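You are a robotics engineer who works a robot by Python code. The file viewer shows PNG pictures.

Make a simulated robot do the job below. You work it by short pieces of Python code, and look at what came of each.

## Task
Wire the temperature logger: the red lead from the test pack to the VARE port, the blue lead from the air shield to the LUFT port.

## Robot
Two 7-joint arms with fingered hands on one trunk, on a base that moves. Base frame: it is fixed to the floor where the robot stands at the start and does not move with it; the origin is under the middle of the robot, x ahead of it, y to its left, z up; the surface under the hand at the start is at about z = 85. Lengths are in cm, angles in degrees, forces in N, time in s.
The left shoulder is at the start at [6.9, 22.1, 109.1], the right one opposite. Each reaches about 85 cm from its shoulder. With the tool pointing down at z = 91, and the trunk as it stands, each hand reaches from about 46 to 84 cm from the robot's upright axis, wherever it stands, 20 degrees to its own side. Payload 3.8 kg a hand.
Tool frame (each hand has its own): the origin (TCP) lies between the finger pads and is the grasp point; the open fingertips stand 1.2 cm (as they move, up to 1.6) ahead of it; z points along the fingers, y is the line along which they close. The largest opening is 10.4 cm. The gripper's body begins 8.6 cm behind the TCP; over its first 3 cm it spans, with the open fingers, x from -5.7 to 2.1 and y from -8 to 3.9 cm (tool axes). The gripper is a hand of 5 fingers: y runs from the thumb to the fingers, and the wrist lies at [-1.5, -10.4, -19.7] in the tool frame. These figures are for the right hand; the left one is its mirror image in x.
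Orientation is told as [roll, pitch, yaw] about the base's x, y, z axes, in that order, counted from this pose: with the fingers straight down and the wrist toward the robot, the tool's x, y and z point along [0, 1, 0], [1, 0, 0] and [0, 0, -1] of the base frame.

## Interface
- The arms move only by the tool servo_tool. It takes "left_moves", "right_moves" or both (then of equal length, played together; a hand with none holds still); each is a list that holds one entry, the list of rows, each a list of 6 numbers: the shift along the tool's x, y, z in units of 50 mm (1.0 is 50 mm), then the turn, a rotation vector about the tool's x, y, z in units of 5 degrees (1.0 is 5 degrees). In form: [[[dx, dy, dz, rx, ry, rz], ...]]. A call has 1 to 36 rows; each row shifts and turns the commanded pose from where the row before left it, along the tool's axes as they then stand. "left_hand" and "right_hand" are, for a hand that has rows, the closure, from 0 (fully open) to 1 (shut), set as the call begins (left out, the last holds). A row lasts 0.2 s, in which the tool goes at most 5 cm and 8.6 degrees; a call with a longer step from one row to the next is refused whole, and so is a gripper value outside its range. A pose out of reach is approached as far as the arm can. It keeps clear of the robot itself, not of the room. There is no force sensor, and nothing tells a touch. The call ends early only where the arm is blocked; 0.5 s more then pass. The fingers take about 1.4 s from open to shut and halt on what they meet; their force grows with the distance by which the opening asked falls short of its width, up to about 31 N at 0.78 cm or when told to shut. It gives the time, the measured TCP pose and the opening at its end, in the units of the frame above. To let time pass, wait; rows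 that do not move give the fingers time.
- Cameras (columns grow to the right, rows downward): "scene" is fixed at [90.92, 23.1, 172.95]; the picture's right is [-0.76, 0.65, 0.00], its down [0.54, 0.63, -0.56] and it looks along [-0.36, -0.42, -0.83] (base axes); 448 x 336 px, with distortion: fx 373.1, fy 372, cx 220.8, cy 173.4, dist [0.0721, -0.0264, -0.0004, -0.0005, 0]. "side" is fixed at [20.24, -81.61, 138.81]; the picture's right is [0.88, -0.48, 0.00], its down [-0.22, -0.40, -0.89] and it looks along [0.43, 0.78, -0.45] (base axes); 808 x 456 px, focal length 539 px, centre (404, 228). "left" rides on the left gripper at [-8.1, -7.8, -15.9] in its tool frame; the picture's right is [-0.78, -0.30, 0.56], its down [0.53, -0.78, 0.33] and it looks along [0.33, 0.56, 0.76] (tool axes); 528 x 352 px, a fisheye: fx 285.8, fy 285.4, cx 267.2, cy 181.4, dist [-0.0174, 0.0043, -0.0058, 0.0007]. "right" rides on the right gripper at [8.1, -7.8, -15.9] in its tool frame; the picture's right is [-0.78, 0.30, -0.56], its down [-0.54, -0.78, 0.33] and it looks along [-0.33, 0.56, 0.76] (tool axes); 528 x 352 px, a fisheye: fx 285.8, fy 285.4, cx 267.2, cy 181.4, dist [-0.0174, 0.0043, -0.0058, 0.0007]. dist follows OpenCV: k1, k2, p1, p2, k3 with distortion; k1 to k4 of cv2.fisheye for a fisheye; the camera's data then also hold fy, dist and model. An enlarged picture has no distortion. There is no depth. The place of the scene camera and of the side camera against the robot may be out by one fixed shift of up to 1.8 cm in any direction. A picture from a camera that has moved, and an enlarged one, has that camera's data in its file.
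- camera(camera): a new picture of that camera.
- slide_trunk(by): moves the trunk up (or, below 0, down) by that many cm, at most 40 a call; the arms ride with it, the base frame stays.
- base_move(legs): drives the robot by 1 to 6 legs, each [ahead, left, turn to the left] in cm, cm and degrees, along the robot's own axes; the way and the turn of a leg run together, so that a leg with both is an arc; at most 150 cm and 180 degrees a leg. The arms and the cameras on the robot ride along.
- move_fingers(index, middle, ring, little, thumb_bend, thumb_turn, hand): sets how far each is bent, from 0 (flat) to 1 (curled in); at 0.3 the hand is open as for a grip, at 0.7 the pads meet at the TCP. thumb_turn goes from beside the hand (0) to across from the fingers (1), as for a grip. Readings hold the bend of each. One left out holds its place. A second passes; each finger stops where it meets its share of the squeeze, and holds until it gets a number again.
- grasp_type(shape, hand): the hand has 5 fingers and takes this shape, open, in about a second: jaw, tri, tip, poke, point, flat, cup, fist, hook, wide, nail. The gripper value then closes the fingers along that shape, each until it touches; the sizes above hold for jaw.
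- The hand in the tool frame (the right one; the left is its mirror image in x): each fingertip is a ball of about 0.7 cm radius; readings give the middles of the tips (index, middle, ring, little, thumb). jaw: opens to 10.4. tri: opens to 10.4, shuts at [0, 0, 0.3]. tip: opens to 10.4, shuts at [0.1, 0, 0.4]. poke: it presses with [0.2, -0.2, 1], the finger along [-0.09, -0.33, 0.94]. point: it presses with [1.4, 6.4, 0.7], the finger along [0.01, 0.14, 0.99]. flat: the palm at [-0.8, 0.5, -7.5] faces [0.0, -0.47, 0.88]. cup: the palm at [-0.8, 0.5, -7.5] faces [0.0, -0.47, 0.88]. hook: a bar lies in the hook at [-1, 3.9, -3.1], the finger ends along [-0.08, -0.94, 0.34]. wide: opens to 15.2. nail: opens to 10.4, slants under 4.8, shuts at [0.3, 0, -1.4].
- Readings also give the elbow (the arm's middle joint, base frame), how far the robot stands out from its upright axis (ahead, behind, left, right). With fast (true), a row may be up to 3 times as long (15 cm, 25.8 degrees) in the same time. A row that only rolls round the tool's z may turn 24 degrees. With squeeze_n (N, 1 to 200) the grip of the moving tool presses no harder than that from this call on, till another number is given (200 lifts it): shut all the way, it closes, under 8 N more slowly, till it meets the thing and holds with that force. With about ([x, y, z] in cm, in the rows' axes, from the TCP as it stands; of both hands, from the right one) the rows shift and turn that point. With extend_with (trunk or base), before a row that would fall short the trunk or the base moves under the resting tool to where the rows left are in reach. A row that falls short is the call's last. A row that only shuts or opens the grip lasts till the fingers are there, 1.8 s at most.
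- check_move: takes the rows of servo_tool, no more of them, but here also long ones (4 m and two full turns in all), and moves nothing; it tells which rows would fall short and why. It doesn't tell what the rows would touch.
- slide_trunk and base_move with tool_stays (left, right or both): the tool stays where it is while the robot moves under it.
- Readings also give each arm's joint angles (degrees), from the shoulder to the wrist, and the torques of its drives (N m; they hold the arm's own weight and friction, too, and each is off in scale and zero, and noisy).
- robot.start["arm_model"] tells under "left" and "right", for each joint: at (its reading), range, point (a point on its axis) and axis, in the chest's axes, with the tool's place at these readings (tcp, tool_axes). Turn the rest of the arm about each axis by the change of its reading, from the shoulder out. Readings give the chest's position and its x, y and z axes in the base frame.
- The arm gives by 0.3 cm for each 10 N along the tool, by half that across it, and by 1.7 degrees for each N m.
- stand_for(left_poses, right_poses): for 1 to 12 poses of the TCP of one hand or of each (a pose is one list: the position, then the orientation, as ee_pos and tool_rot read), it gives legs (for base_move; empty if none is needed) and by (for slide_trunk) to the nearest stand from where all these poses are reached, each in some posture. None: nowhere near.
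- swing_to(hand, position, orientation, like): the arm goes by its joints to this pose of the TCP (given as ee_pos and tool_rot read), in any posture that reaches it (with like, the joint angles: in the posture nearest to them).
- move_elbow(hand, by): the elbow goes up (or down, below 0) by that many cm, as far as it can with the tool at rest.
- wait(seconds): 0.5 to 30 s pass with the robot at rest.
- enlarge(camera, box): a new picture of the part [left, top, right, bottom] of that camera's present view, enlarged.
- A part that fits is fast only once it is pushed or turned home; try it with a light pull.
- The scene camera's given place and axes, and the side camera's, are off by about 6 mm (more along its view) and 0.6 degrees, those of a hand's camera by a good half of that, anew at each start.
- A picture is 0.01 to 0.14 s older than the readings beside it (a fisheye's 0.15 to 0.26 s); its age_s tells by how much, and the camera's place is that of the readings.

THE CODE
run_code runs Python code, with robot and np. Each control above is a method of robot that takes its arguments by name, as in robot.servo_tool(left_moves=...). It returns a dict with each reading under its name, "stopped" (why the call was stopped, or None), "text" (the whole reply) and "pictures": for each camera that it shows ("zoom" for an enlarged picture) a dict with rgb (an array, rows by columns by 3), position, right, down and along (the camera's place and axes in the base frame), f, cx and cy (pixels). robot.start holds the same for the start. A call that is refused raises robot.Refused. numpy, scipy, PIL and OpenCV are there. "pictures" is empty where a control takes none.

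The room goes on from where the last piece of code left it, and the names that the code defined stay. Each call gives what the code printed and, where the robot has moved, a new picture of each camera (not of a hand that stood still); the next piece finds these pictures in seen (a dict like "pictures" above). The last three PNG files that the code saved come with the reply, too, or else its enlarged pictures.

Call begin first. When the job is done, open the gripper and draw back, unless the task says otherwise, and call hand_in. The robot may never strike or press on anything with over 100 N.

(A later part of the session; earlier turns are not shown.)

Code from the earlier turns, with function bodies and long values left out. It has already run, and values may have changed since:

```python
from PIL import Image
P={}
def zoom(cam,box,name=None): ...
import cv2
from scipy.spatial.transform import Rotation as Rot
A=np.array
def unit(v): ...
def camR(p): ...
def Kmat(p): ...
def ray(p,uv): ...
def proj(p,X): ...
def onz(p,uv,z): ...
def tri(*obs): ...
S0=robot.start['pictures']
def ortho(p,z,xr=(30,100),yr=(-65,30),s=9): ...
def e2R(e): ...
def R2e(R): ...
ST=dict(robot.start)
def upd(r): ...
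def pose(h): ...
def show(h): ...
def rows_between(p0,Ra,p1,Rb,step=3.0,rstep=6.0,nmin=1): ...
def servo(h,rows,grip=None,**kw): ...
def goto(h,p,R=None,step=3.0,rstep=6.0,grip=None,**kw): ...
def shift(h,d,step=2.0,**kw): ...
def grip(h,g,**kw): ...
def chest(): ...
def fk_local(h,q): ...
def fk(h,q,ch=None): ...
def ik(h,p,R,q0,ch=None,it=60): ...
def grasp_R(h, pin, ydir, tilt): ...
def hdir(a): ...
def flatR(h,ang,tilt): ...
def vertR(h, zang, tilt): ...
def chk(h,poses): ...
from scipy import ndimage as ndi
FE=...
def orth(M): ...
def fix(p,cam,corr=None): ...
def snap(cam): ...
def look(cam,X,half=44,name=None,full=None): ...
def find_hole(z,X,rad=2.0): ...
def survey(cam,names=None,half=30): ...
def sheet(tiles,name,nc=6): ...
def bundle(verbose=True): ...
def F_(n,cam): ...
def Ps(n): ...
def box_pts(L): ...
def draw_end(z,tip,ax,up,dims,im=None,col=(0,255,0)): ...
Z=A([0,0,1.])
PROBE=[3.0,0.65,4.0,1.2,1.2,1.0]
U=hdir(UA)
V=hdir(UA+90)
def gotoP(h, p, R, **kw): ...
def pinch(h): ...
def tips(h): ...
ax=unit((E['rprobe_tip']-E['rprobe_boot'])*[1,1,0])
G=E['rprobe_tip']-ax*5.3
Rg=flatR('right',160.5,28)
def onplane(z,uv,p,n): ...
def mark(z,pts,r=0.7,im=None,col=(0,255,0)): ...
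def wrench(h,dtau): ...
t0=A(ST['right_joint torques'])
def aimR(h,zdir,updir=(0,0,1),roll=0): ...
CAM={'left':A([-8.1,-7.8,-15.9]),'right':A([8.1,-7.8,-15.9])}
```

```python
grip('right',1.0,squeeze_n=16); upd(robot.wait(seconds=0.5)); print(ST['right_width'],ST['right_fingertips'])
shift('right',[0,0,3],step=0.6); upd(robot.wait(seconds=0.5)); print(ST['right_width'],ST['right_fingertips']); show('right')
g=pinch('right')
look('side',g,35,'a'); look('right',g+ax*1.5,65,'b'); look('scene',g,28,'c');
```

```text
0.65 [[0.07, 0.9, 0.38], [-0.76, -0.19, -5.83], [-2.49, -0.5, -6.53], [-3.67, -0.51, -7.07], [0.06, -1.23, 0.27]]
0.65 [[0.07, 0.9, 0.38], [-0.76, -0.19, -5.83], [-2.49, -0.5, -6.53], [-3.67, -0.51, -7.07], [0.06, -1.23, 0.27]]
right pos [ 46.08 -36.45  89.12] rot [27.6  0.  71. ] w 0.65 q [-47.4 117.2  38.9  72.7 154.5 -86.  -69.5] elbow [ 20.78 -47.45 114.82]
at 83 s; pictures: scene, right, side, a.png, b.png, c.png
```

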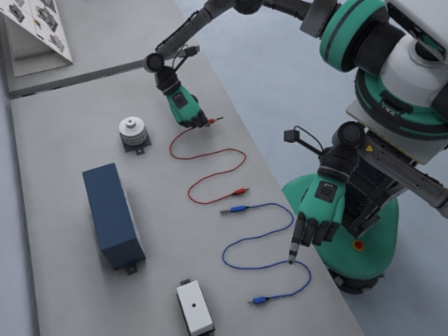

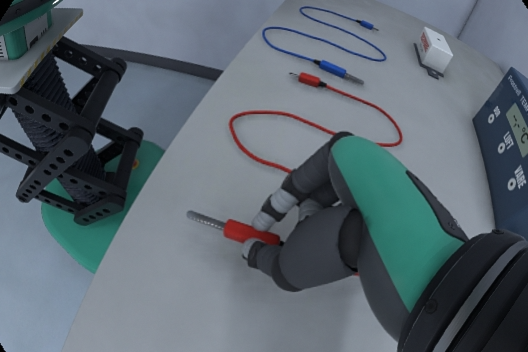

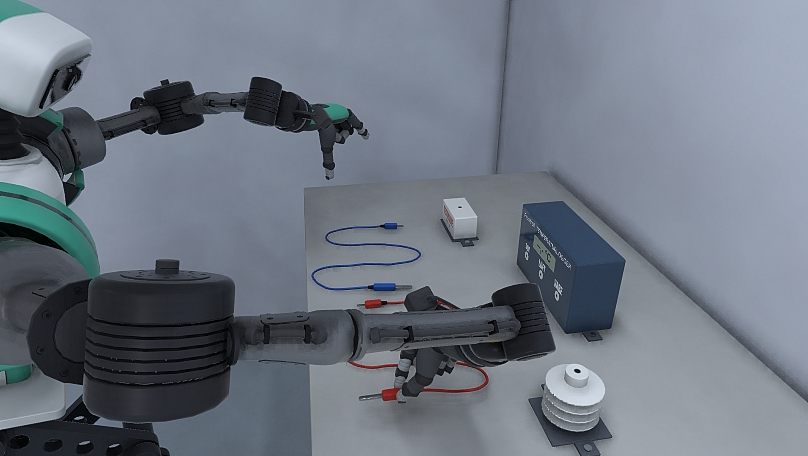

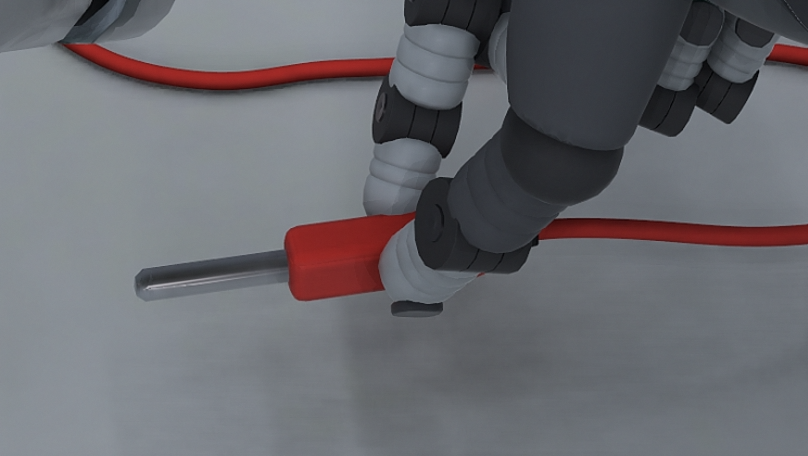

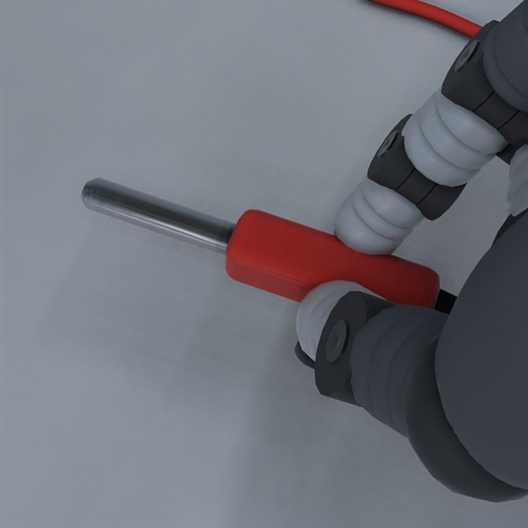

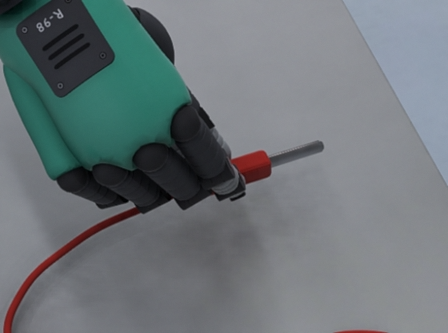

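```python
Rv=vertR('right',-15,28)
print(chk('right',[([50,-35,100],Rg),([62,-30,104],Rv)]))
def chest_at(x,y,th,dz=0):
    Rz=Rot.from_euler('z',th,degrees=True).as_matrix()
    return A([x,y,0])+Rz@A([3.0,0,109.9+dz]), Rz@A(robot.start['chest axes']).T
def simpath(h,poses,q0,ch=None,n=8,p0=None,Ra=None,verbose=True):
    q=A(q0,float); 
    if p0 is None: p0,Ra=fk(h,q,ch)[:2]
    worst=0
    for p1,Rb in poses:
        rv=Rot.from_matrix(Ra.T@Rb).as_rotvec()
        for i in range(1,n+1):
            q,e,pts=ik(h,p0+(A(p1)-p0)*i/n,Ra@Rot.from_rotvec(rv*i/n).as_matrix(),q,ch,it=25); worst=max(worst,e)
        if verbose: print(np.round(q),'err %.2f'%worst,'elbow',np.round(pts[3]),'wrist',np.round(pts[5]))
        p0,Ra=A(p1,float),Rb
    return q,worst
q,_=simpath('right',[([50,-35,100],Rg),([62,-30,104],Rv)],ST['right_joint angles'])
for b in [(14,10,-15),(14,16,-19),(10,14,0),(16,20,-19)]:
    for za in [-19,0]:
        print(b,za,end=' '); simpath('right',[(FE['pack']+[0,0,3],vertR('right',za,28))],q,chest_at(*b))
```

```text
every row is in reach
right fingertips at the last pose, as now bent (base frame): [[62.8, -29.2, 103.8], [57.5, -28.9, 107.6], [57.7, -29.3, 109.4], [57.8, -29.3, 110.6], [62.1, -31.2, 103.8]]
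[-52. 123.  59.  60. 151. -99. -58.] err 0.00 elbow [ 24. -45. 116.] wrist [ 56. -48. 117.]
[-22. 103.  38. 113.  87. -21. -57.] err 0.00 elbow [ 14. -50. 115.] wrist [ 43. -36. 115.]
(14, 10, -15) -19 [-66. 147.  72.  92.  23. -34.  14.] err 23.37 elbow [ 36. -33. 114.] wrist [ 62. -14. 108.]
(14, 10, -15) 0 [-66. 147.  64.  85.  41.  -5.  -7.] err 18.74 elbow [ 36. -33. 113.] wrist [ 64. -18. 104.]
(14, 16, -19) -19 [-66. 147.  71.  89.  26. -26.   9.] err 21.08 elbow [ 33. -28. 114.] wrist [ 61. -13. 107.]
(14, 16, -19) 0 [-62. 147.  58.  82.  37.   5.  -1.] err 20.04 elbow [ 33. -28. 115.] wrist [ 62. -19. 104.]
(10, 14, 0) -19 [-56. 146.  52.  93.  17. -26.  31.] err 0.00 elbow [ 41. -22. 117.] wrist [ 63.  -1. 104.]
(10, 14, 0) 0 [-58. 141.  53.  88.  55.   1. -20.] err 0.00 elbow [ 40. -25. 116.] wrist [ 66.  -7. 104.]
(16, 20, -19) -19 [-66. 147.  68.  92.  25. -22.   9.] err 11.77 elbow [ 35. -24. 114.] wrist [ 62.  -8. 106.]
(16, 20, -19) 0 [-60. 147.  54.  84.  38.   9.  -2.] err 12.64 elbow [ 34. -24. 116.] wrist [ 64. -15. 104.]
at 83 s; pictures: scene, side
```

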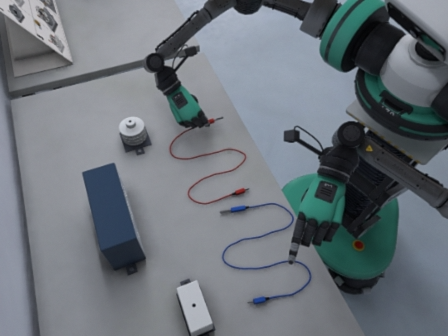

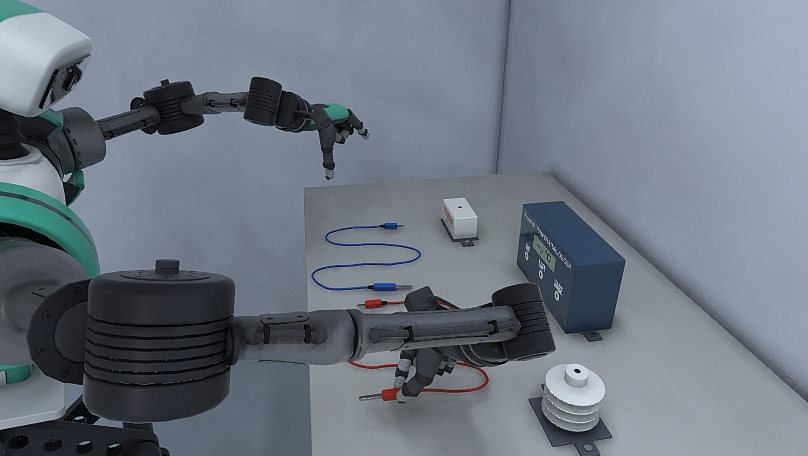

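```python
goto('right',[50,-35,100],Rg,step=1.5)
goto('right',[62,-30,103],Rv,step=1.5,rstep=4); upd(robot.wait(seconds=1)); show('right')
g=pinch('right')
look('side',g,50,'a'); look('right',g-Z*1.5,65,'b'); look('scene',g,28,'c');
q=ST['right_joint angles']
for b in [(8,26,0),(10,30,-10),(12,34,-19),(6,20,5)]:
    for za in [-15,0]:
        print(b,za,end=' '); simpath('right',[(FE['pack']+[0,0,3],vertR('right',za,28))],q,chest_at(*b))
```

```text
right pos [ 62.12 -30.18 103.08] rot [-61.9  -0.4  74.6] w 0.65 q [-23.6 102.8  38.2 113.4  85.1 -20.2 -55.5] elbow [ 13.49 -50.48 114.31]
(8, 26, 0) -15 [-59. 131.  53.  87.  33.  -6.   2.] err 0.00 elbow [ 35. -16. 115.] wrist [ 63.  -3. 104.]
(8, 26, 0) 0 [ -66.  128.   66.   78.  162.  -18. -140.] err 3.28 elbow [ 35. -17. 112.] wrist [ 66.  -7. 106.]
(10, 30, -10) -15 [-58. 145.  49.  79.  58.   3. -18.] err 0.00 elbow [ 34. -12. 116.] wrist [ 63.  -3. 104.]
(10, 30, -10) 0 [ -66.  140.   70.   69.  164.  -24. -145.] err 8.98 elbow [ 33. -14. 113.] wrist [ 65.  -7. 109.]
(12, 34, -19) -15 [-60. 147.  49.  72.  37.  10.   4.] err 9.84 elbow [ 30. -11. 115.] wrist [ 61.  -8. 104.]
(12, 34, -19) 0 [ -66.  147.   73.   60.  164.  -31. -148.] err 14.32 elbow [ 31. -10. 114.] wrist [ 64.  -9. 112.]
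(6, 20, 5) -15 [-56. 133.  50.  88.  19. -11.  20.] err 0.00 elbow [ 37. -19. 115.] wrist [ 63.  -3. 104.]
(6, 20, 5) 0 [ -66.  128.   66.   80.  148.  -12. -125.] err 3.21 elbow [ 36. -21. 112.] wrist [ 66.  -7. 106.]
at 92 s; pictures: scene, right, side, a.png, b.png, c.png
```

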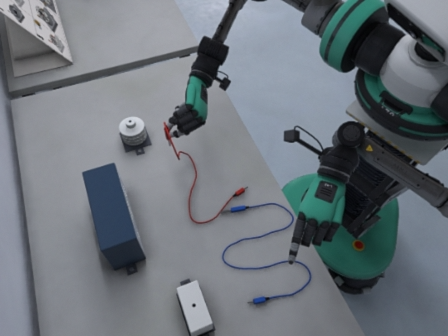

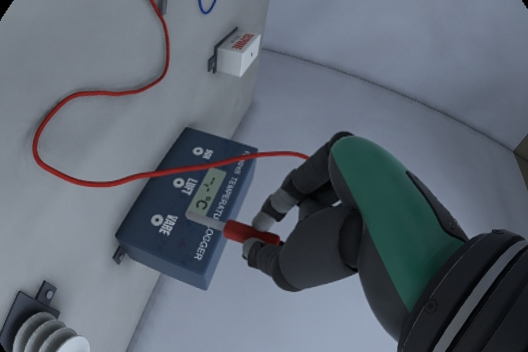

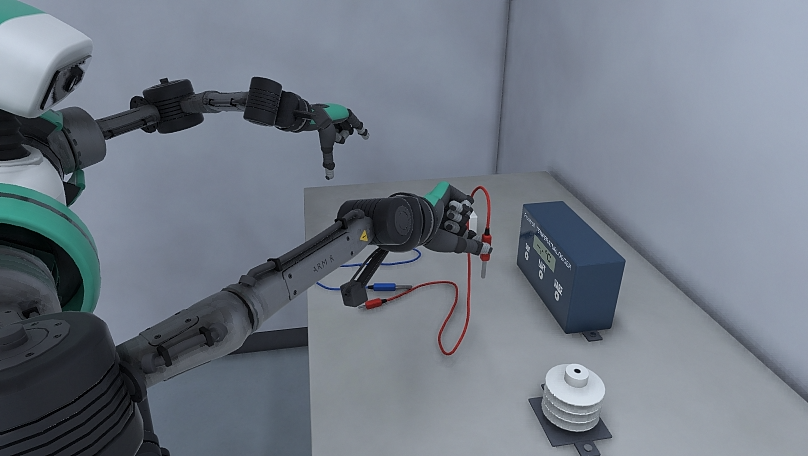

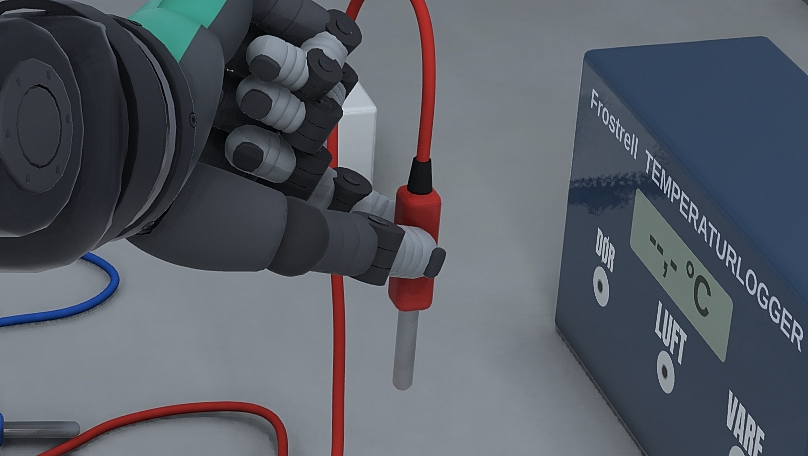

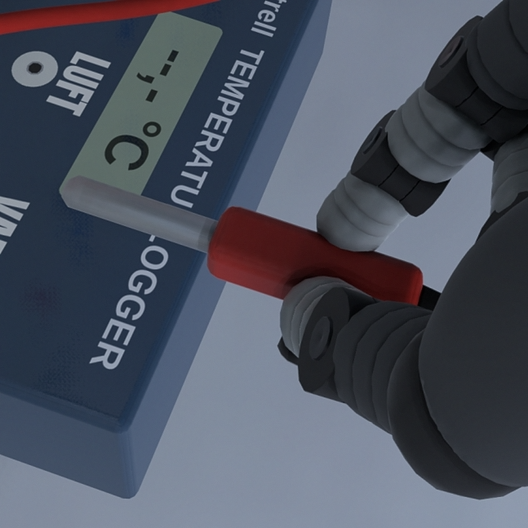

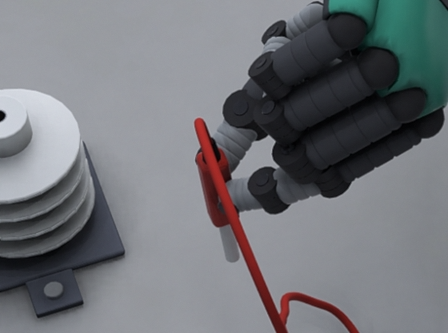

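```python
s0=fix(S0['side'],'side'); c0=fix(S0['scene'],'scene'); l0=fix(S0['left'],'left')
TZ=84.8
def uv_(X): return A([np.dot(X,U),np.dot(X,V),X[2]])
for n,uv,z in [('far front corner',(305,187),TZ),('far back corner',(546,171),TZ),('front edge',(311,450),TZ),('wall base',(150,362),0),('wall base',(305,346),0),('back edge',(800,400),TZ)]:
    X=onz(s0,uv,z); print(n,X,uv_(X))
for n,uv,z in [('base front',(283,190),15),('base front2',(330,270),15),('table right end',(203,53),TZ)]:
    X=onz(c0,uv,z); print(n,X,uv_(X))
print('leg', onz(l0,(350,272),0), uv_(onz(l0,(350,272),0)))
print(ST['stands out'],ST['robot x, y, heading'])
for n in FE: print(n,uv_(FE[n]))
print(robot.stand_for(right_poses=[list(FE['pack']+[0,0,3])+list(R2e(vertR('right',-10,28))),list(FE['pack']+[0,0,12])+list(R2e(vertR('right',-10,28)))])['text'])
```

```text
far front corner [61.36 42.   84.8 ] [44.09 59.87 84.8 ]
far back corner [123.06  20.24  84.8 ] [109.52  59.66  84.8 ]
front edge [ 33.56 -36.28  84.8 ] [ 43.64 -23.19  84.8 ]
wall base [ 14.55 103.51   0.  ] [-20.37 102.52   0.  ]
wall base [69.02 83.56  0.  ] [ 37.63 101.64   0.  ]
back edge [ 94.02 -60.86  84.8 ] [108.82 -26.48  84.8 ]
base front [  6.11 -29.5   15.  ] [ 15.49 -25.84  15.  ]
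base front2 [20.23 11.55 15.  ] [15.29 17.57 15.  ]
table right end [ 23.8  -65.24  84.8 ] [ 43.97 -53.75  84.8 ]
leg [63.2 34.9  0. ] [48.17 53.77  0.  ]
[66.2, 31.6, 41.2, 57.4] [0.06, 0.05, -0.2]
DOR [83.58  9.45 89.28]
LUFT [83.58  2.96 89.28]
VARE [83.59 -3.53 89.28]
pack [76.64 29.92 90.21]
shield [ 76.59 -24.01  92.82]
legs: [[15.0, 0.0, 0.0]]
by: 0.0
at 92 s; pictures: scene, side
```

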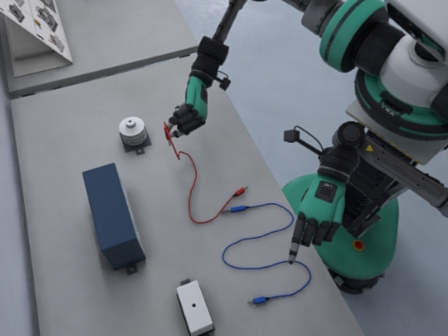

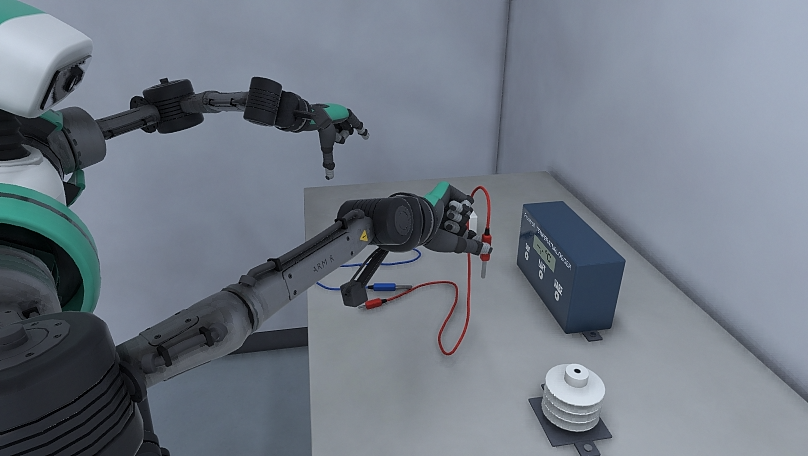

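```python
shift('right',[-2,0,3])
r=upd(robot.base_move(legs=[[-2,14,0]])); print(ST['robot x, y, heading']); show('right'); show('left')
```

```text
[-2.1, 14.17, 0.0]
right pos [ 58.08 -15.78 106.06] rot [-61.9  -0.3  74.7] w 0.65 q [-18.3  98.6  39.7 116.7  87.  -27.5 -57. ] elbow [ 10.21 -36.88 113.46]
left pos [ 58.08  24.48 104.06] rot [ -0.1 -24.7  24.7] w 9.85 q [ 105.7   31.4  -80.   107.6   33.4 -105.1   86.1] elbow [ 31.24  48.94 111.17]
at 94 s; pictures: scene, right, left, side
```

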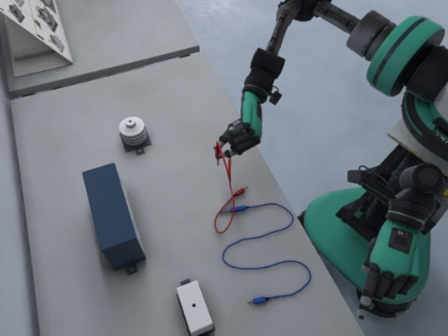

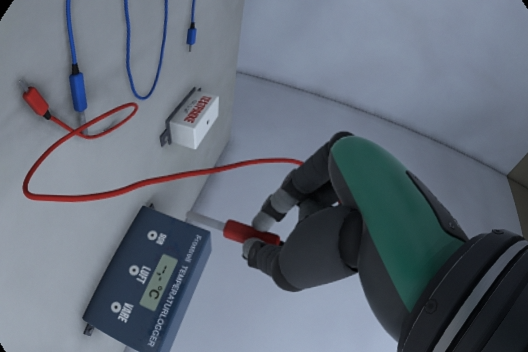

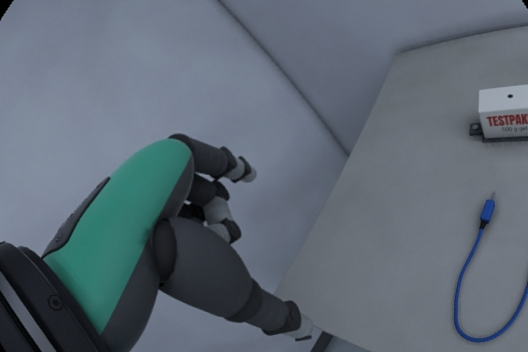

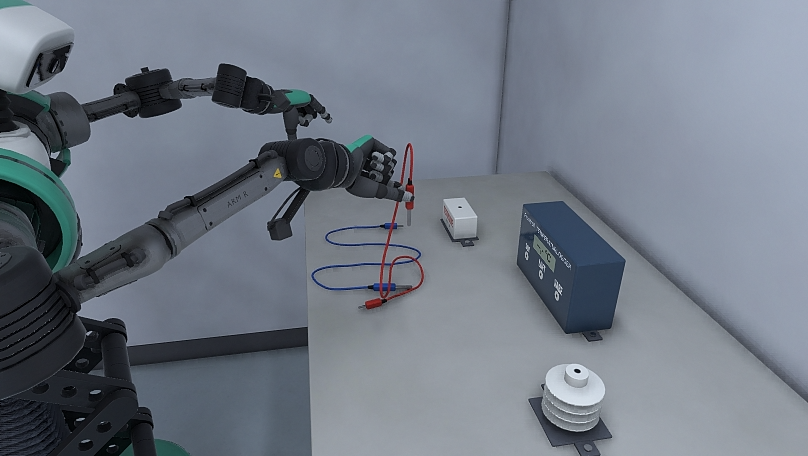

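```python
look('side',[60,-12,88],45,'a')
r=upd(robot.base_move(legs=[[12,2,0]])); print(ST['robot x, y, heading']); show('right'); show('left')
look('side',[64,-12,90],60,'b'); look('scene',[64,-12,88],50,'c');
```

```text
[9.94, 16.15, -0.0]
right pos [ 70.2  -13.85 106.06] rot [-62.   -0.4  74.8] w 0.65 q [-18.3  98.6  39.7 116.7  87.  -27.5 -57.1] elbow [ 22.16 -34.54 113.34]
left pos [ 70.12  26.3  103.93] rot [  0.  -24.9  24.6] w 9.85 q [ 105.7   31.4  -80.   107.6   33.4 -105.    86.1] elbow [ 43.27  51.1  111.55]
at 99 s; pictures: scene, right, left, side, a.png, b.png, c.png
```

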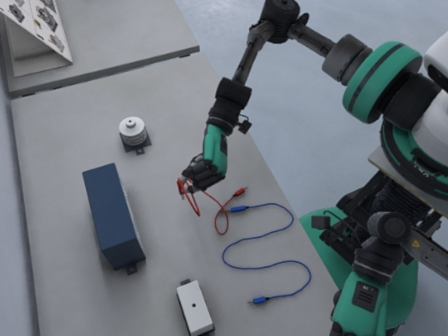

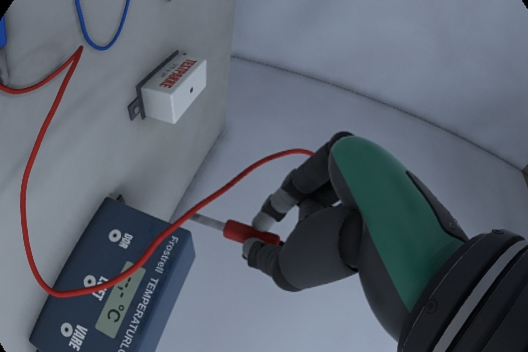

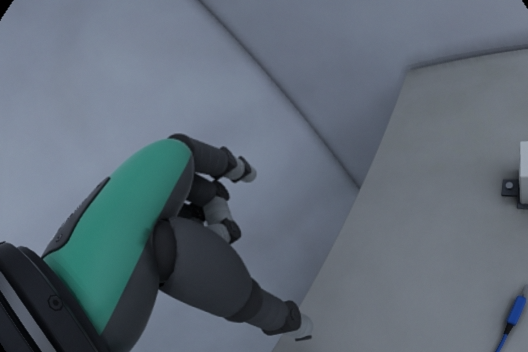

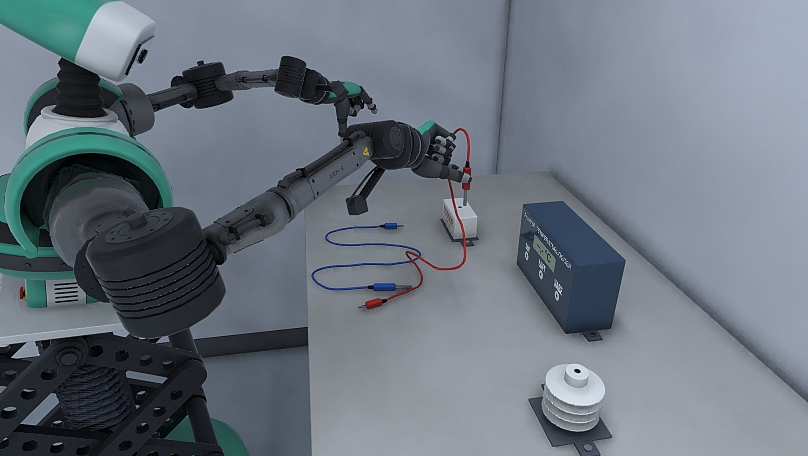

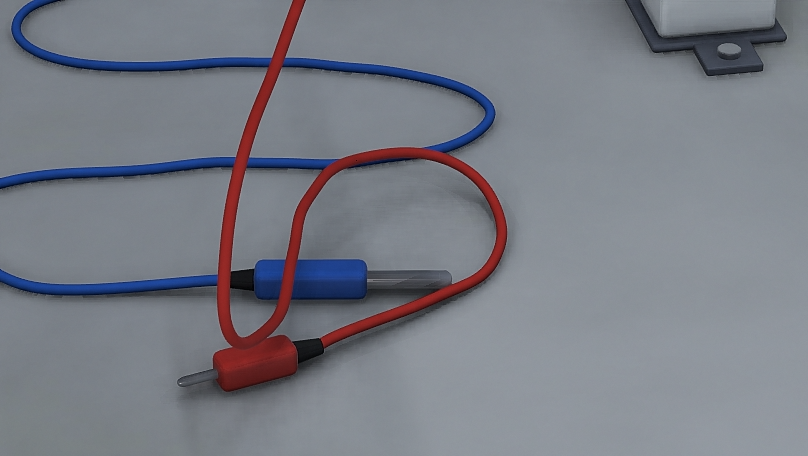

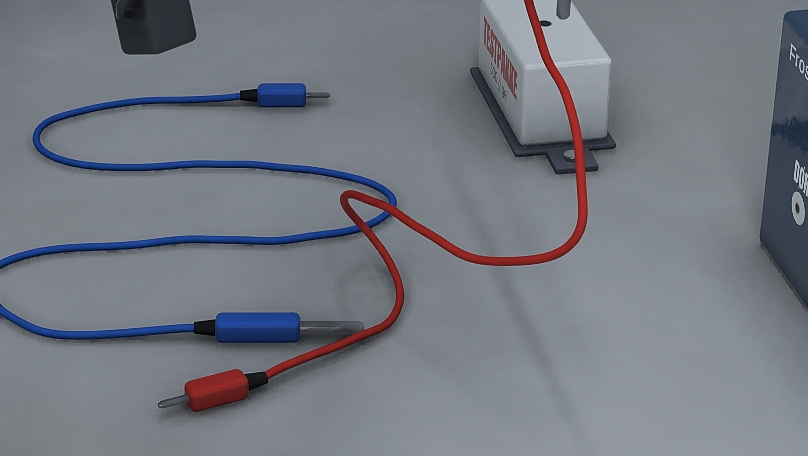

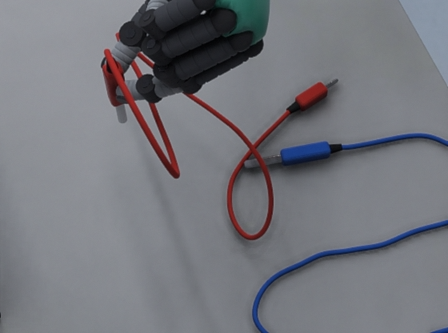

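```python
shift('right',[6,0,0],step=1.5)
r=upd(robot.base_move(legs=[[0,10,0]])); print(ST['robot x, y, heading'])
Rv=vertR('right',-15,28)
print(chk('right',[(FE['pack']+[0,0,12],Rv),(FE['pack']+[0,0,2],Rv)]))
gotoP('right',FE['pack']+[0,0,12],Rv,step=1.5); upd(robot.wait(seconds=1)); show('right'); show('left')
look('side',FE['pack']+[0,0,5],50,'b'); look('scene',FE['pack']+[0,0,5],50,'c');
```

```text
[10.45, 26.46, 0.2]
every row is in reach
right fingertips at the last pose, as now bent (base frame): [[82.8, 3.7, 92.0], [77.5, 4.0, 95.7], [77.7, 3.6, 97.5], [77.8, 3.6, 98.8], [82.1, 1.7, 92.0]]
right pos [ 82.07   2.88 102.33] rot [-62.   -0.4  74.7] w 0.65 q [-37.9 130.6  42.4  93.8  78.7  -8.2 -34.3] elbow [ 34.21 -16.85 120.33]
left pos [ 70.11  36.39 103.98] rot [  0.  -24.7  24.8] w 9.85 q [ 105.9   31.4  -79.8  107.6   33.5 -105.2   86. ] elbow [ 43.29  60.98 111.33]
at 105 s; pictures: scene, right, left, side, b.png, c.png
```

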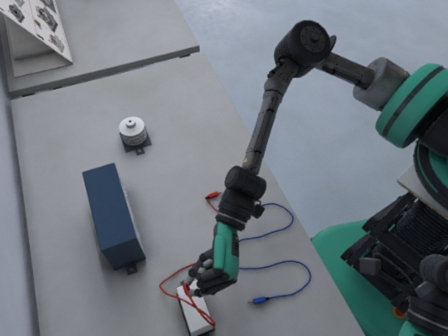

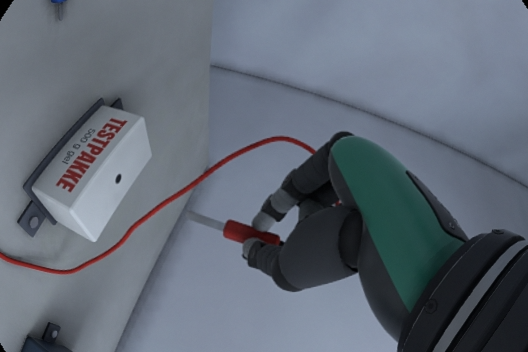

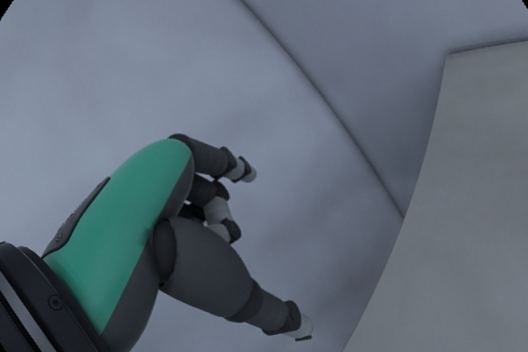

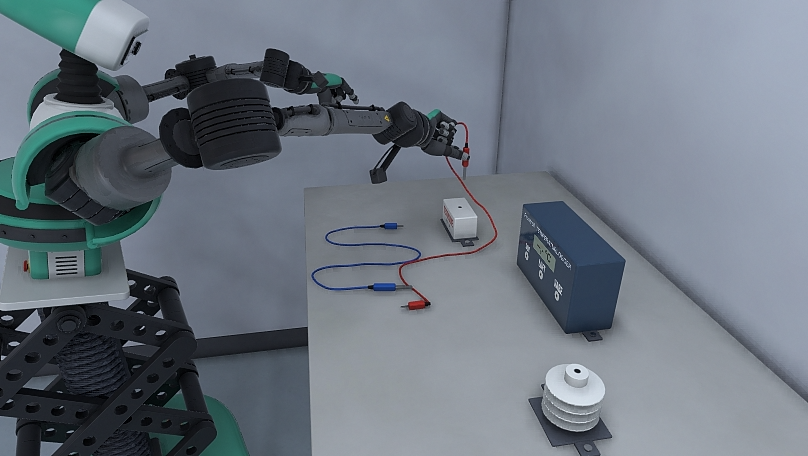

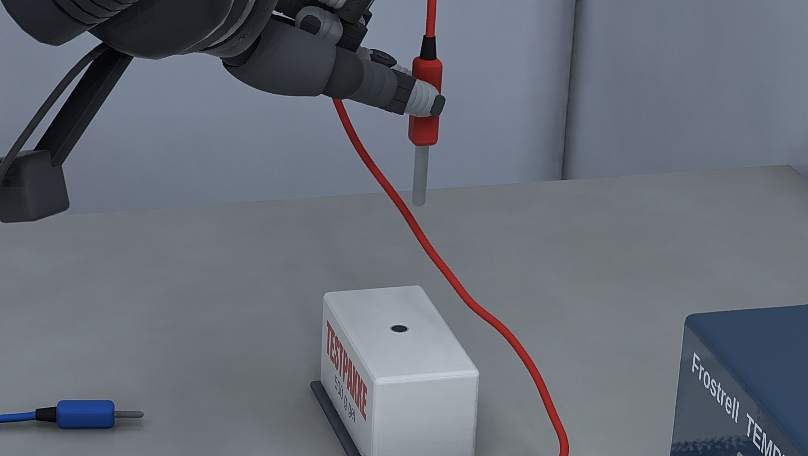

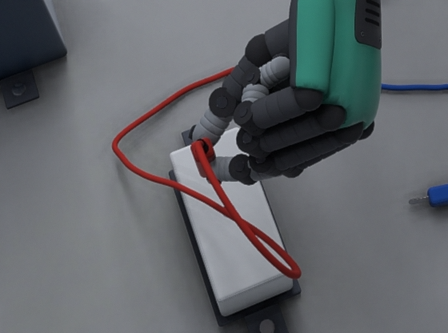

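```python
CAX={'left':orth(A([[-0.78,-0.30,0.56],[0.53,-0.78,0.33],[0.33,0.56,0.76]]).T),'right':orth(A([[-0.78,0.30,-0.56],[-0.54,-0.78,0.33],[-0.33,0.56,0.76]]).T)}
def handpts(h):
    s=1 if h=='right' else -1
    P_=[[0,6,1],[0,-6,1],[0,0,1],[-5.5,3,-3],[-5.5,4,-8],[2.4,4,-8],[2.4,-6,-6],[-5,-5,-12],[2,-5,-12],[-1.5,-10.4,-19.7],[-1.5,-7,-14],[8.1,-7.8,-15.9],[-1.5,-10,-25]]
    return A(P_)*[s,1,1]
def plan_view(h,cpos,X,zmin=94,avoid=None,dmin=12,n=4000,top=25,seed=0,jit=2.0,ch=None,q0=None):
    rng=np.random.default_rng(seed); p0,Ra=pose(h); out=[]; cpos0=A(cpos,float)
    q0=ST[h+'_joint angles'] if q0 is None else q0
    for i in range(n):
        cp=cpos0+rng.normal(size=3)*[jit,jit,jit/2]
        u=rng.uniform(320,440); v=rng.uniform(70,270)
        if h=='right': u=534-u
        a=A([(u-267)/286,(v-181)/286]); th=np.linalg.norm(a); dc=np.r_[a/th*np.sin(th),np.cos(th)]
        dt=CAX[h]@dc; dw=unit(X-cp)
        k=np.cross(dt,dw); R=Rot.from_rotvec(unit(k)*np.arccos(np.clip(dt@dw,-1,1))).as_matrix()
        R=Rot.from_rotvec(dw*rng.uniform(-np.pi,np.pi)).as_matrix()@R
        p=cp-R@CAM[h]; W=p+handpts(h)@R.T
        if W[:,2].min()<zmin: continue
        d=99 if avoid is None else np.linalg.norm(W[:,None]-A(avoid)[None],axis=2).min()
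        if d<dmin: continue
        out.append((np.degrees(Rot.from_matrix(Ra.T@R).magnitude())-1.5*min(d,20),p,R,d))
    out.sort(key=lambda o:o[0]); res=[]
    for o in out[:top]:
        q,e,pts=ik(h,o[1],o[2],q0,ch)
        if e<0.05 and pts[3][2]>93: res.append(o+(q,))
    return res
def body(h):
    p,R=pose(h); pts=fk(h,ST[h+'_joint angles'])[2]
    return np.vstack([p+handpts(h)@R.T,[pts[3]+(pts[5]-pts[3])*t for t in np.linspace(0,1,5)]])
av=np.vstack([body('right'),body('right')-[0,0,9],FE['pack']+[0,7,10],FE['pack']+[0,7,3]])
res=plan_view('left',FE['pack']+hdir(105)*26+[0,0,9],FE['pack']+[0,0,1.5],avoid=av)
for o in res[:5]: print(o[0],o[1],R2e(o[2]),o[3],o[4],chk('left',[(o[1],o[2])]).split('\n')[0])
```

```text
at 105 s; pictures: none, as the robot has not moved
```

```python
for ang,dist in [(105,30),(115,28),(120,32)]:
    res=plan_view('left',FE['pack']+hdir(ang)*dist+[0,0,12],FE['pack']+[0,0,1.5],avoid=av,dmin=9,zmin=92,top=80)
    print(ang,dist,len(res))
    for o in res[:3]: print(round(o[0]),o[1],R2e(o[2]),round(o[3],1),o[4],chk('left',[(o[1],o[2])]).split('\n')[0])
print(ST['chest position'],ST['chest axes'],fk('left',ST['left_joint angles'])[0],pose('left')[0])
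```

```text
105 30 23
62 [87.65 19.86 97.48] [-28.2  -42.63 -33.05] 11.0 [  99.06    5.53 -101.57   27.55    9.92   33.59  105.35] every row is in reach
67 [85.78 21.35 95.79] [-64.33 -32.74  -6.29] 11.1 [  94.05   14.45 -101.62   41.54   36.89   30.12  104.61] every row is in reach
69 [87.9  26.61 96.8 ] [ 13.4  -39.53 -70.98] 14.0 [101.17  11.61 -99.97  28.6   -3.73  43.5   84.51] every row is in reach
115 28 24
60 [85.41 22.33 97.69] [  8.8  -43.54 -53.3 ] 10.5 [ 107.01   22.46 -106.44   64.37   28.19    6.3    64.87] every row is in reach
62 [83.66 21.77 97.53] [-26.26 -53.94 -28.29] 10.7 [ 82.16  24.56 -73.19  65.12   0.43  11.91  85.26] every row is in reach
64 [84.13 20.42 97.83] [-32.29 -52.96 -24.82] 10.0 [ 83.94  21.53 -75.2   60.41   5.11  14.52  85.54] every row is in reach
120 32 77
48 [83.11 27.83 97.53] [ 10.91 -41.52 -48.81] 14.8 [ 105.11   34.99 -100.46   80.31   34.38   -5.39   52.07] every row is in reach
49 [82.13 26.96 97.53] [  8.14 -40.08 -46.96] 13.7 [ 105.69   34.95 -100.2    82.1    43.64   -7.84   45.17] every row is in reach
50 [83.31 27.23 97.79] [ 14.27 -38.67 -51.86] 14.0 [ 108.23   32.89 -103.3    78.85   53.08   -6.31   33.46] every row is in reach
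[13.12, 26.25, 109.75] [[0.9779, 0.0021, -0.209], [-0.0021, 1.0, 0.0001], [0.209, 0.0004, 0.9779]] [ 70.13  36.51 104.09] [ 70.11  36.39 103.98]
at 105 s; pictures: scene, side
```

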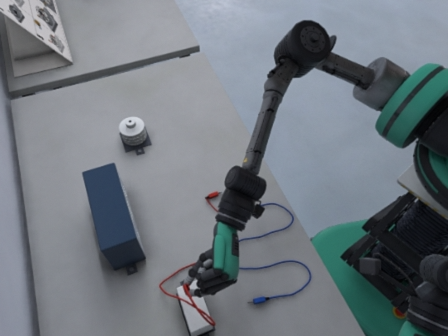

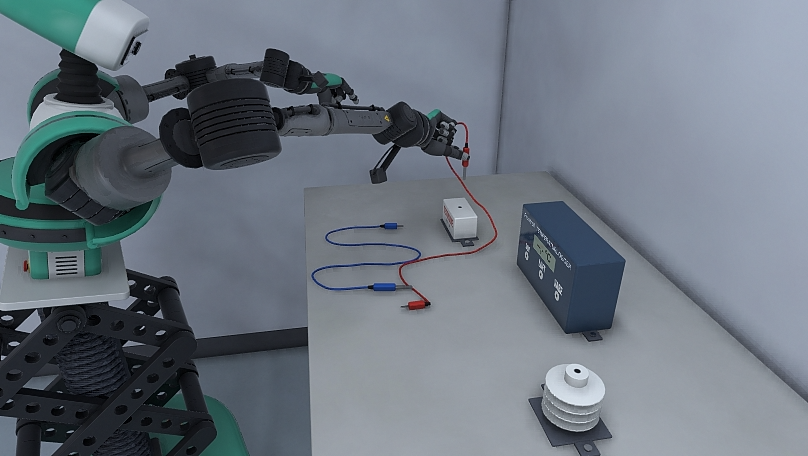

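```python
goto('left',[83.1,27.8,98.5],e2R([10,-43,-49])); upd(robot.wait(seconds=0.5)); show('left')
H=FE['pack']
look('left',H+[0,0,6],62,'a'); look('right',H+[0,0,6.5],90,'b'); look('side',H+[0,0,6],38,'c');
```

```text
left pos [83.12 27.99 98.43] rot [ 10.1 -42.9 -49.3] w 9.85 q [ 105.6   35.8 -100.5   80.3   38.3   -3.3   48.9] elbow [ 42.21  62.79 110.11]
at 109 s; pictures: scene, left, side, a.png, b.png, c.png
```

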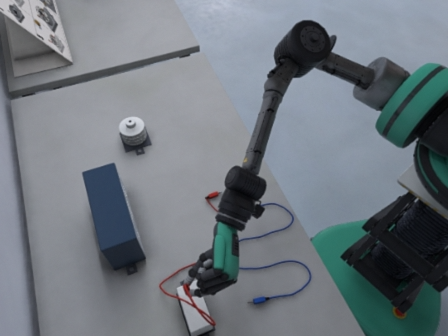

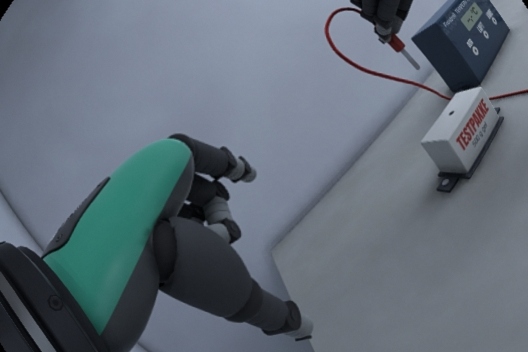

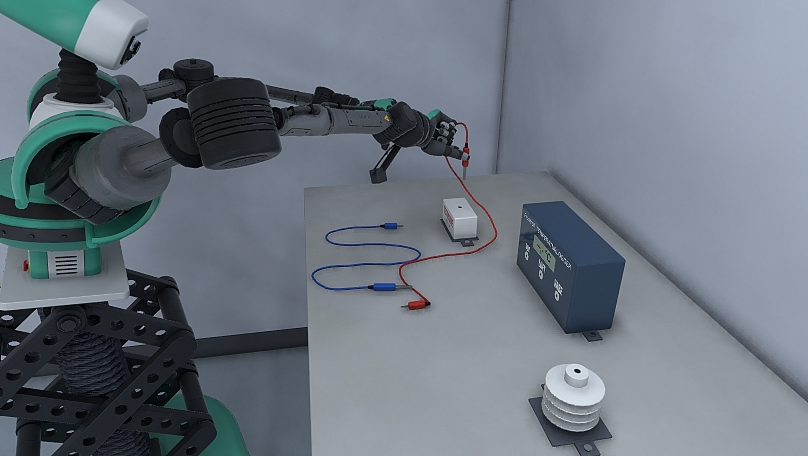

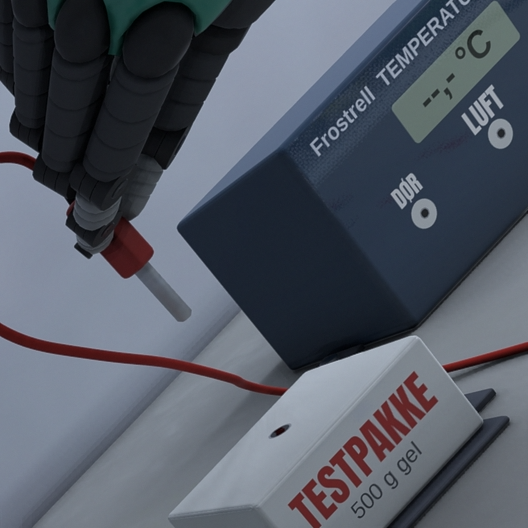

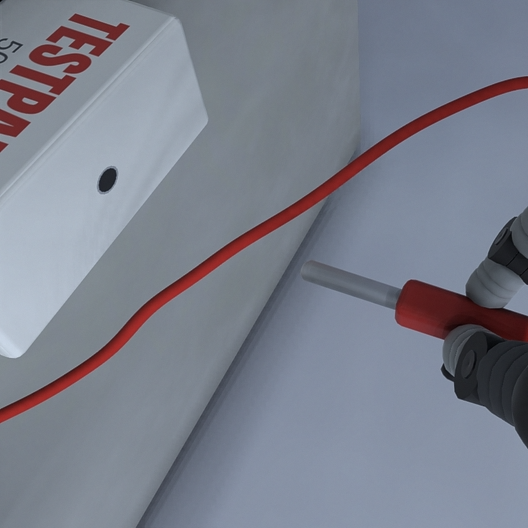

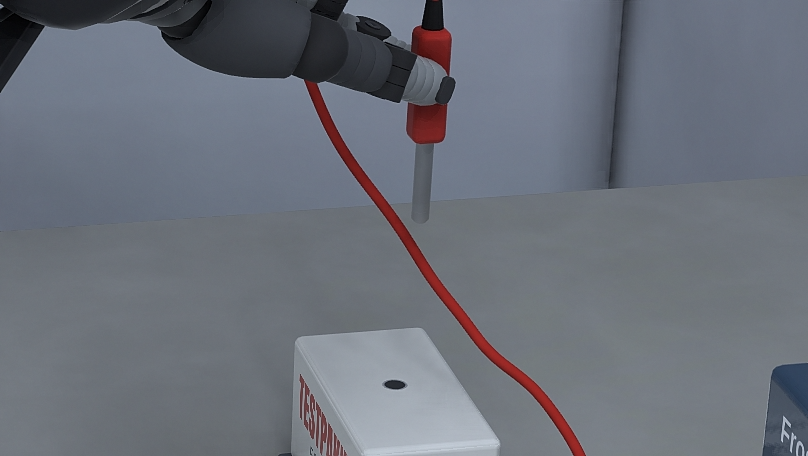

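```python
def rect(z,C,axis,W=300,Hh=560,s=70):
    o=A(z['position']); al=unit(C-o); dn=unit(axis-al*np.dot(axis,al)); rt=np.cross(dn,al); f=s*np.linalg.norm(C-o)
    v=dict(position=o,right=rt,down=dn,along=al,f=f,cx=W/2,cy=Hh/2,cam=z.get('cam'))
    Hm=Kmat(z)@camR(z).T@camR(v)@np.linalg.inv(Kmat(v))
    v['rgb']=cv2.warpPerspective(z['rgb'],Hm,(W,Hh),flags=cv2.INTER_CUBIC|cv2.WARP_INVERSE_MAP)
    return v
def anchor(z,X,uv):
    o,d=ray(z,uv); w=unit(X-o); k=np.cross(d,w); R=Rot.from_rotvec(k).as_matrix()
    q=dict(z)
    for a in('right','down','along'): q[a]=R@z[a]
    return q
def fit_pin(v,tip,ax,L,D,srch=0.35,t0=0.35,t1=0.25,asr=0.25):
    g=cv2.GaussianBlur(v['rgb'].astype('f4'),(0,0),1.3); gx=np.sqrt((cv2.Sobel(g,cv2.CV_32F,1,0)**2).sum(2))
    gx=np.sqrt(gx+1)
    a3=tip-ax*t0; b3=tip-ax*(L-t1); a=proj(v,a3); b=proj(v,b3)
    sa=v['f']/np.dot(a3-v['position'],v['along']); sb=v['f']/np.dot(b3-v['position'],v['along'])
    t=np.linspace(0,1,40); ys=a[1]+(b[1]-a[1])*t; xs=a[0]+(b[0]-a[0])*t; r=(sa+(sb-sa)*t)*D/2
    best=(-1,)
    ds=np.arange(-srch*sa,srch*sa,0.5)
    for e in np.arange(-asr*sa,asr*sa+.1,0.5):
        X=xs[None]+ds[:,None]+e*(t[None]-0.5); Y=np.broadcast_to(ys,X.shape)
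        s1=ndi.map_coordinates(gx,[Y,X-r],order=1).mean(1); s2=ndi.map_coordinates(gx,[Y,X+r],order=1).mean(1); sc=np.sqrt(s1*s2)
        i=sc.argmax()
        if sc[i]>best[0]: best=(sc[i],ds[i],e)
    return a+[best[1]-best[2]/2,0], b+[best[1]+best[2]/2,0], best[0]
def solve_axis(lines,tip,ax,L):
    e1=unit(np.cross(ax,[0.3,0.5,0.2])); e2=np.cross(ax,e1); M=[];ra=[];rb=[]; root=tip-ax*L
    for v,a,b in lines:
        o,da=ray(v,a); _,db=ray(v,b); n=unit(np.cross(da,db)); w=1/np.sqrt(np.linalg.norm(tip-o))
        M.append([w*n@e1,w*n@e2]); ra.append(w*n@(o-tip)); rb.append(w*n@(o-root))
    M=A(M); xa=np.linalg.lstsq(M,A(ra),rcond=None)[0]; xb=np.linalg.lstsq(M,A(rb),rcond=None)[0]
    t2=tip+e1*xa[0]+e2*xa[1]; r2=root+e1*xb[0]+e2*xb[1]
    return t2,unit(t2-r2)
def measure(h,tip,ax,dims,hole=None,cams=('right','left','side'),hax=None,srch=0.35,name='m',back=None,asr=0.25,s=70):
    L,D=dims[0],dims[1]; lines=[]; vs=[]; hax=ax if hax is None else hax
    C=tip-ax*(L/2 if back is None else back)
    for c in cams:
        p=snap(c); pf=fix(p,c); d=np.linalg.norm(C-pf['position'])
        half=max(28 if c=='scene' else 30,4.3*p['f']/d)
        z=look(c,C,half,full=p)
        if z is None: continue
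        if hole is not None:
            f=find_hole(z,FE[hole],rad=0.25)
            if f is not None and np.linalg.norm(f[0]-proj(z,FE[hole]))/z['f']*d<0.4:
                print('  anchor',c,(f[0]-proj(z,FE[hole]))/z['f']*d*10,'mm',f[1]); z=anchor(z,FE[hole],f[0])
        v=rect(z,C,hax,s=s); a,b,sc=fit_pin(v,tip,ax,L,D,srch,asr=asr); lines.append((v,a,b)); vs.append(v)
    t2,a2=solve_axis(lines,tip,ax,L); ims=[]
    for v,a,b in lines:
        im=cv2.convertScaleAbs(v['rgb'],alpha=1.35); n=unit(np.cross(a2,t2-v['position']))*D/2
        def dot(X,col): cv2.circle(im,tuple((proj(v,X)*16).astype(int)),20,col,-1,cv2.LINE_AA,4)
        for t in np.arange(0,L+.01,0.5):
            dot(t2-a2*t+n,(0,255,0)); dot(t2-a2*t-n,(0,255,0))
        for t in [0,L,L+dims[2],L+dims[2]+1]: dot(t2-a2*t,(255,255,0))
        if hole is not None: dot(FE[hole],(0,255,255))
        o,da=ray(v,a); _,db=ray(v,b); nn=unit(np.cross(da,db))
        print('  ',v['cam'],'resid mm',round(10*nn@(t2-o),2),round(10*nn@(t2-a2*L-o),2))
        cv2.putText(im,v['cam'],(3,14),0,0.5,(255,255,0)); ims.append(im)
    Image.fromarray(np.hstack(ims)).save(name+'.png'); P['last']=vs
    return t2,a2
tp,e=tri((P['a'],(187,317)),(P['b'],(302,268)),(P['c'],(420,222))); print(tp,e)
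tp,axp=measure('right',tp,-Z,PROBE); print(tp,axp,np.degrees(axp[:2]),tp-H)
```

```text
[82.49  2.43 96.61] [0.12 0.16 0.05]
   right resid mm 0.09 0.08
   left resid mm -0.11 -0.11
   side resid mm -0.46 -0.46
[82.47  2.46 96.61] [-0.03 -0.02 -1.  ] [-1.57 -0.94] [ 0.25 -0.54  6.4 ]
at 109 s; pictures: m.png
```

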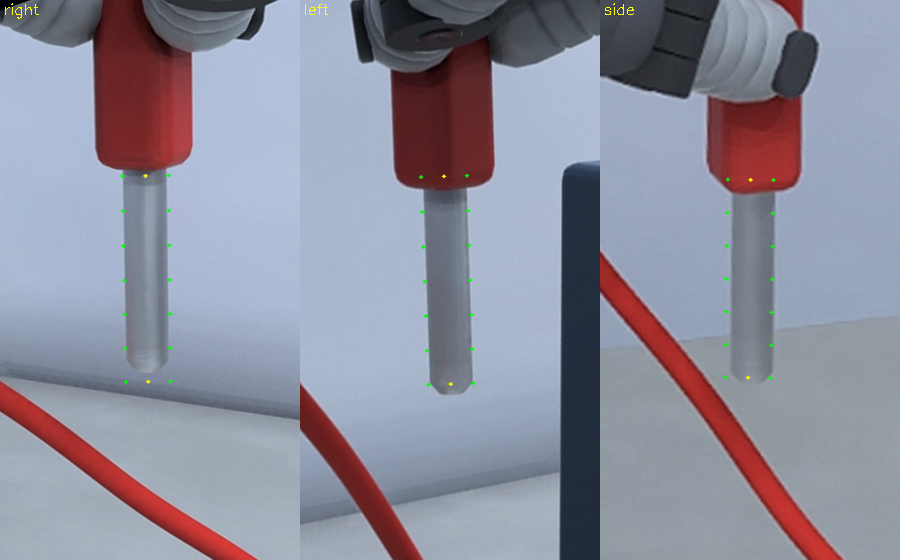

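```python
PROBE[1]=0.6
def place(h,tip,ax,tip2,ax2,step=1.0,rstep=3,**kw):
    p0,Ra=pose(h); k=np.cross(ax,unit(ax2)); n=np.linalg.norm(k)
    Rd=Rot.from_rotvec(k/n*np.arcsin(min(1,n))).as_matrix() if n>1e-9 else np.eye(3)
    p1=A(tip2)+Rd@(p0-tip)
    return servo(h,rows_between(p0,Ra,p1,Rd@Ra,step,rstep),**kw)
place('right',tp,axp,H+[0,0,1.0],-Z); upd(robot.wait(seconds=1))
tp,axp=measure('right',H+[0,0,1.0],-Z,PROBE,hole='pack'); print(np.degrees(axp[:2]),tp-H); show('right')
```

```text
anchor right [2.05 0.71] mm [0.26 0.88]
  anchor left [1.57 0.82] mm [0.4  1.36]
  anchor side [0.08 0.04] mm [0.36 0.79]
   right resid mm 0.02 -0.04
   left resid mm -0.03 0.05
   side resid mm -0.12 0.21
[-0.25 -0.42] [0.06 0.   1.  ]
right pos [81.8   3.36 96.97] rot [-63.4  -1.3  74.9] w 0.65 q [-58.4 123.4  61.5  96.   47.5 -12.4 -17.1] elbow [ 34.67 -18.87 114.07]
at 112 s; pictures: scene, right, side, m.png
```

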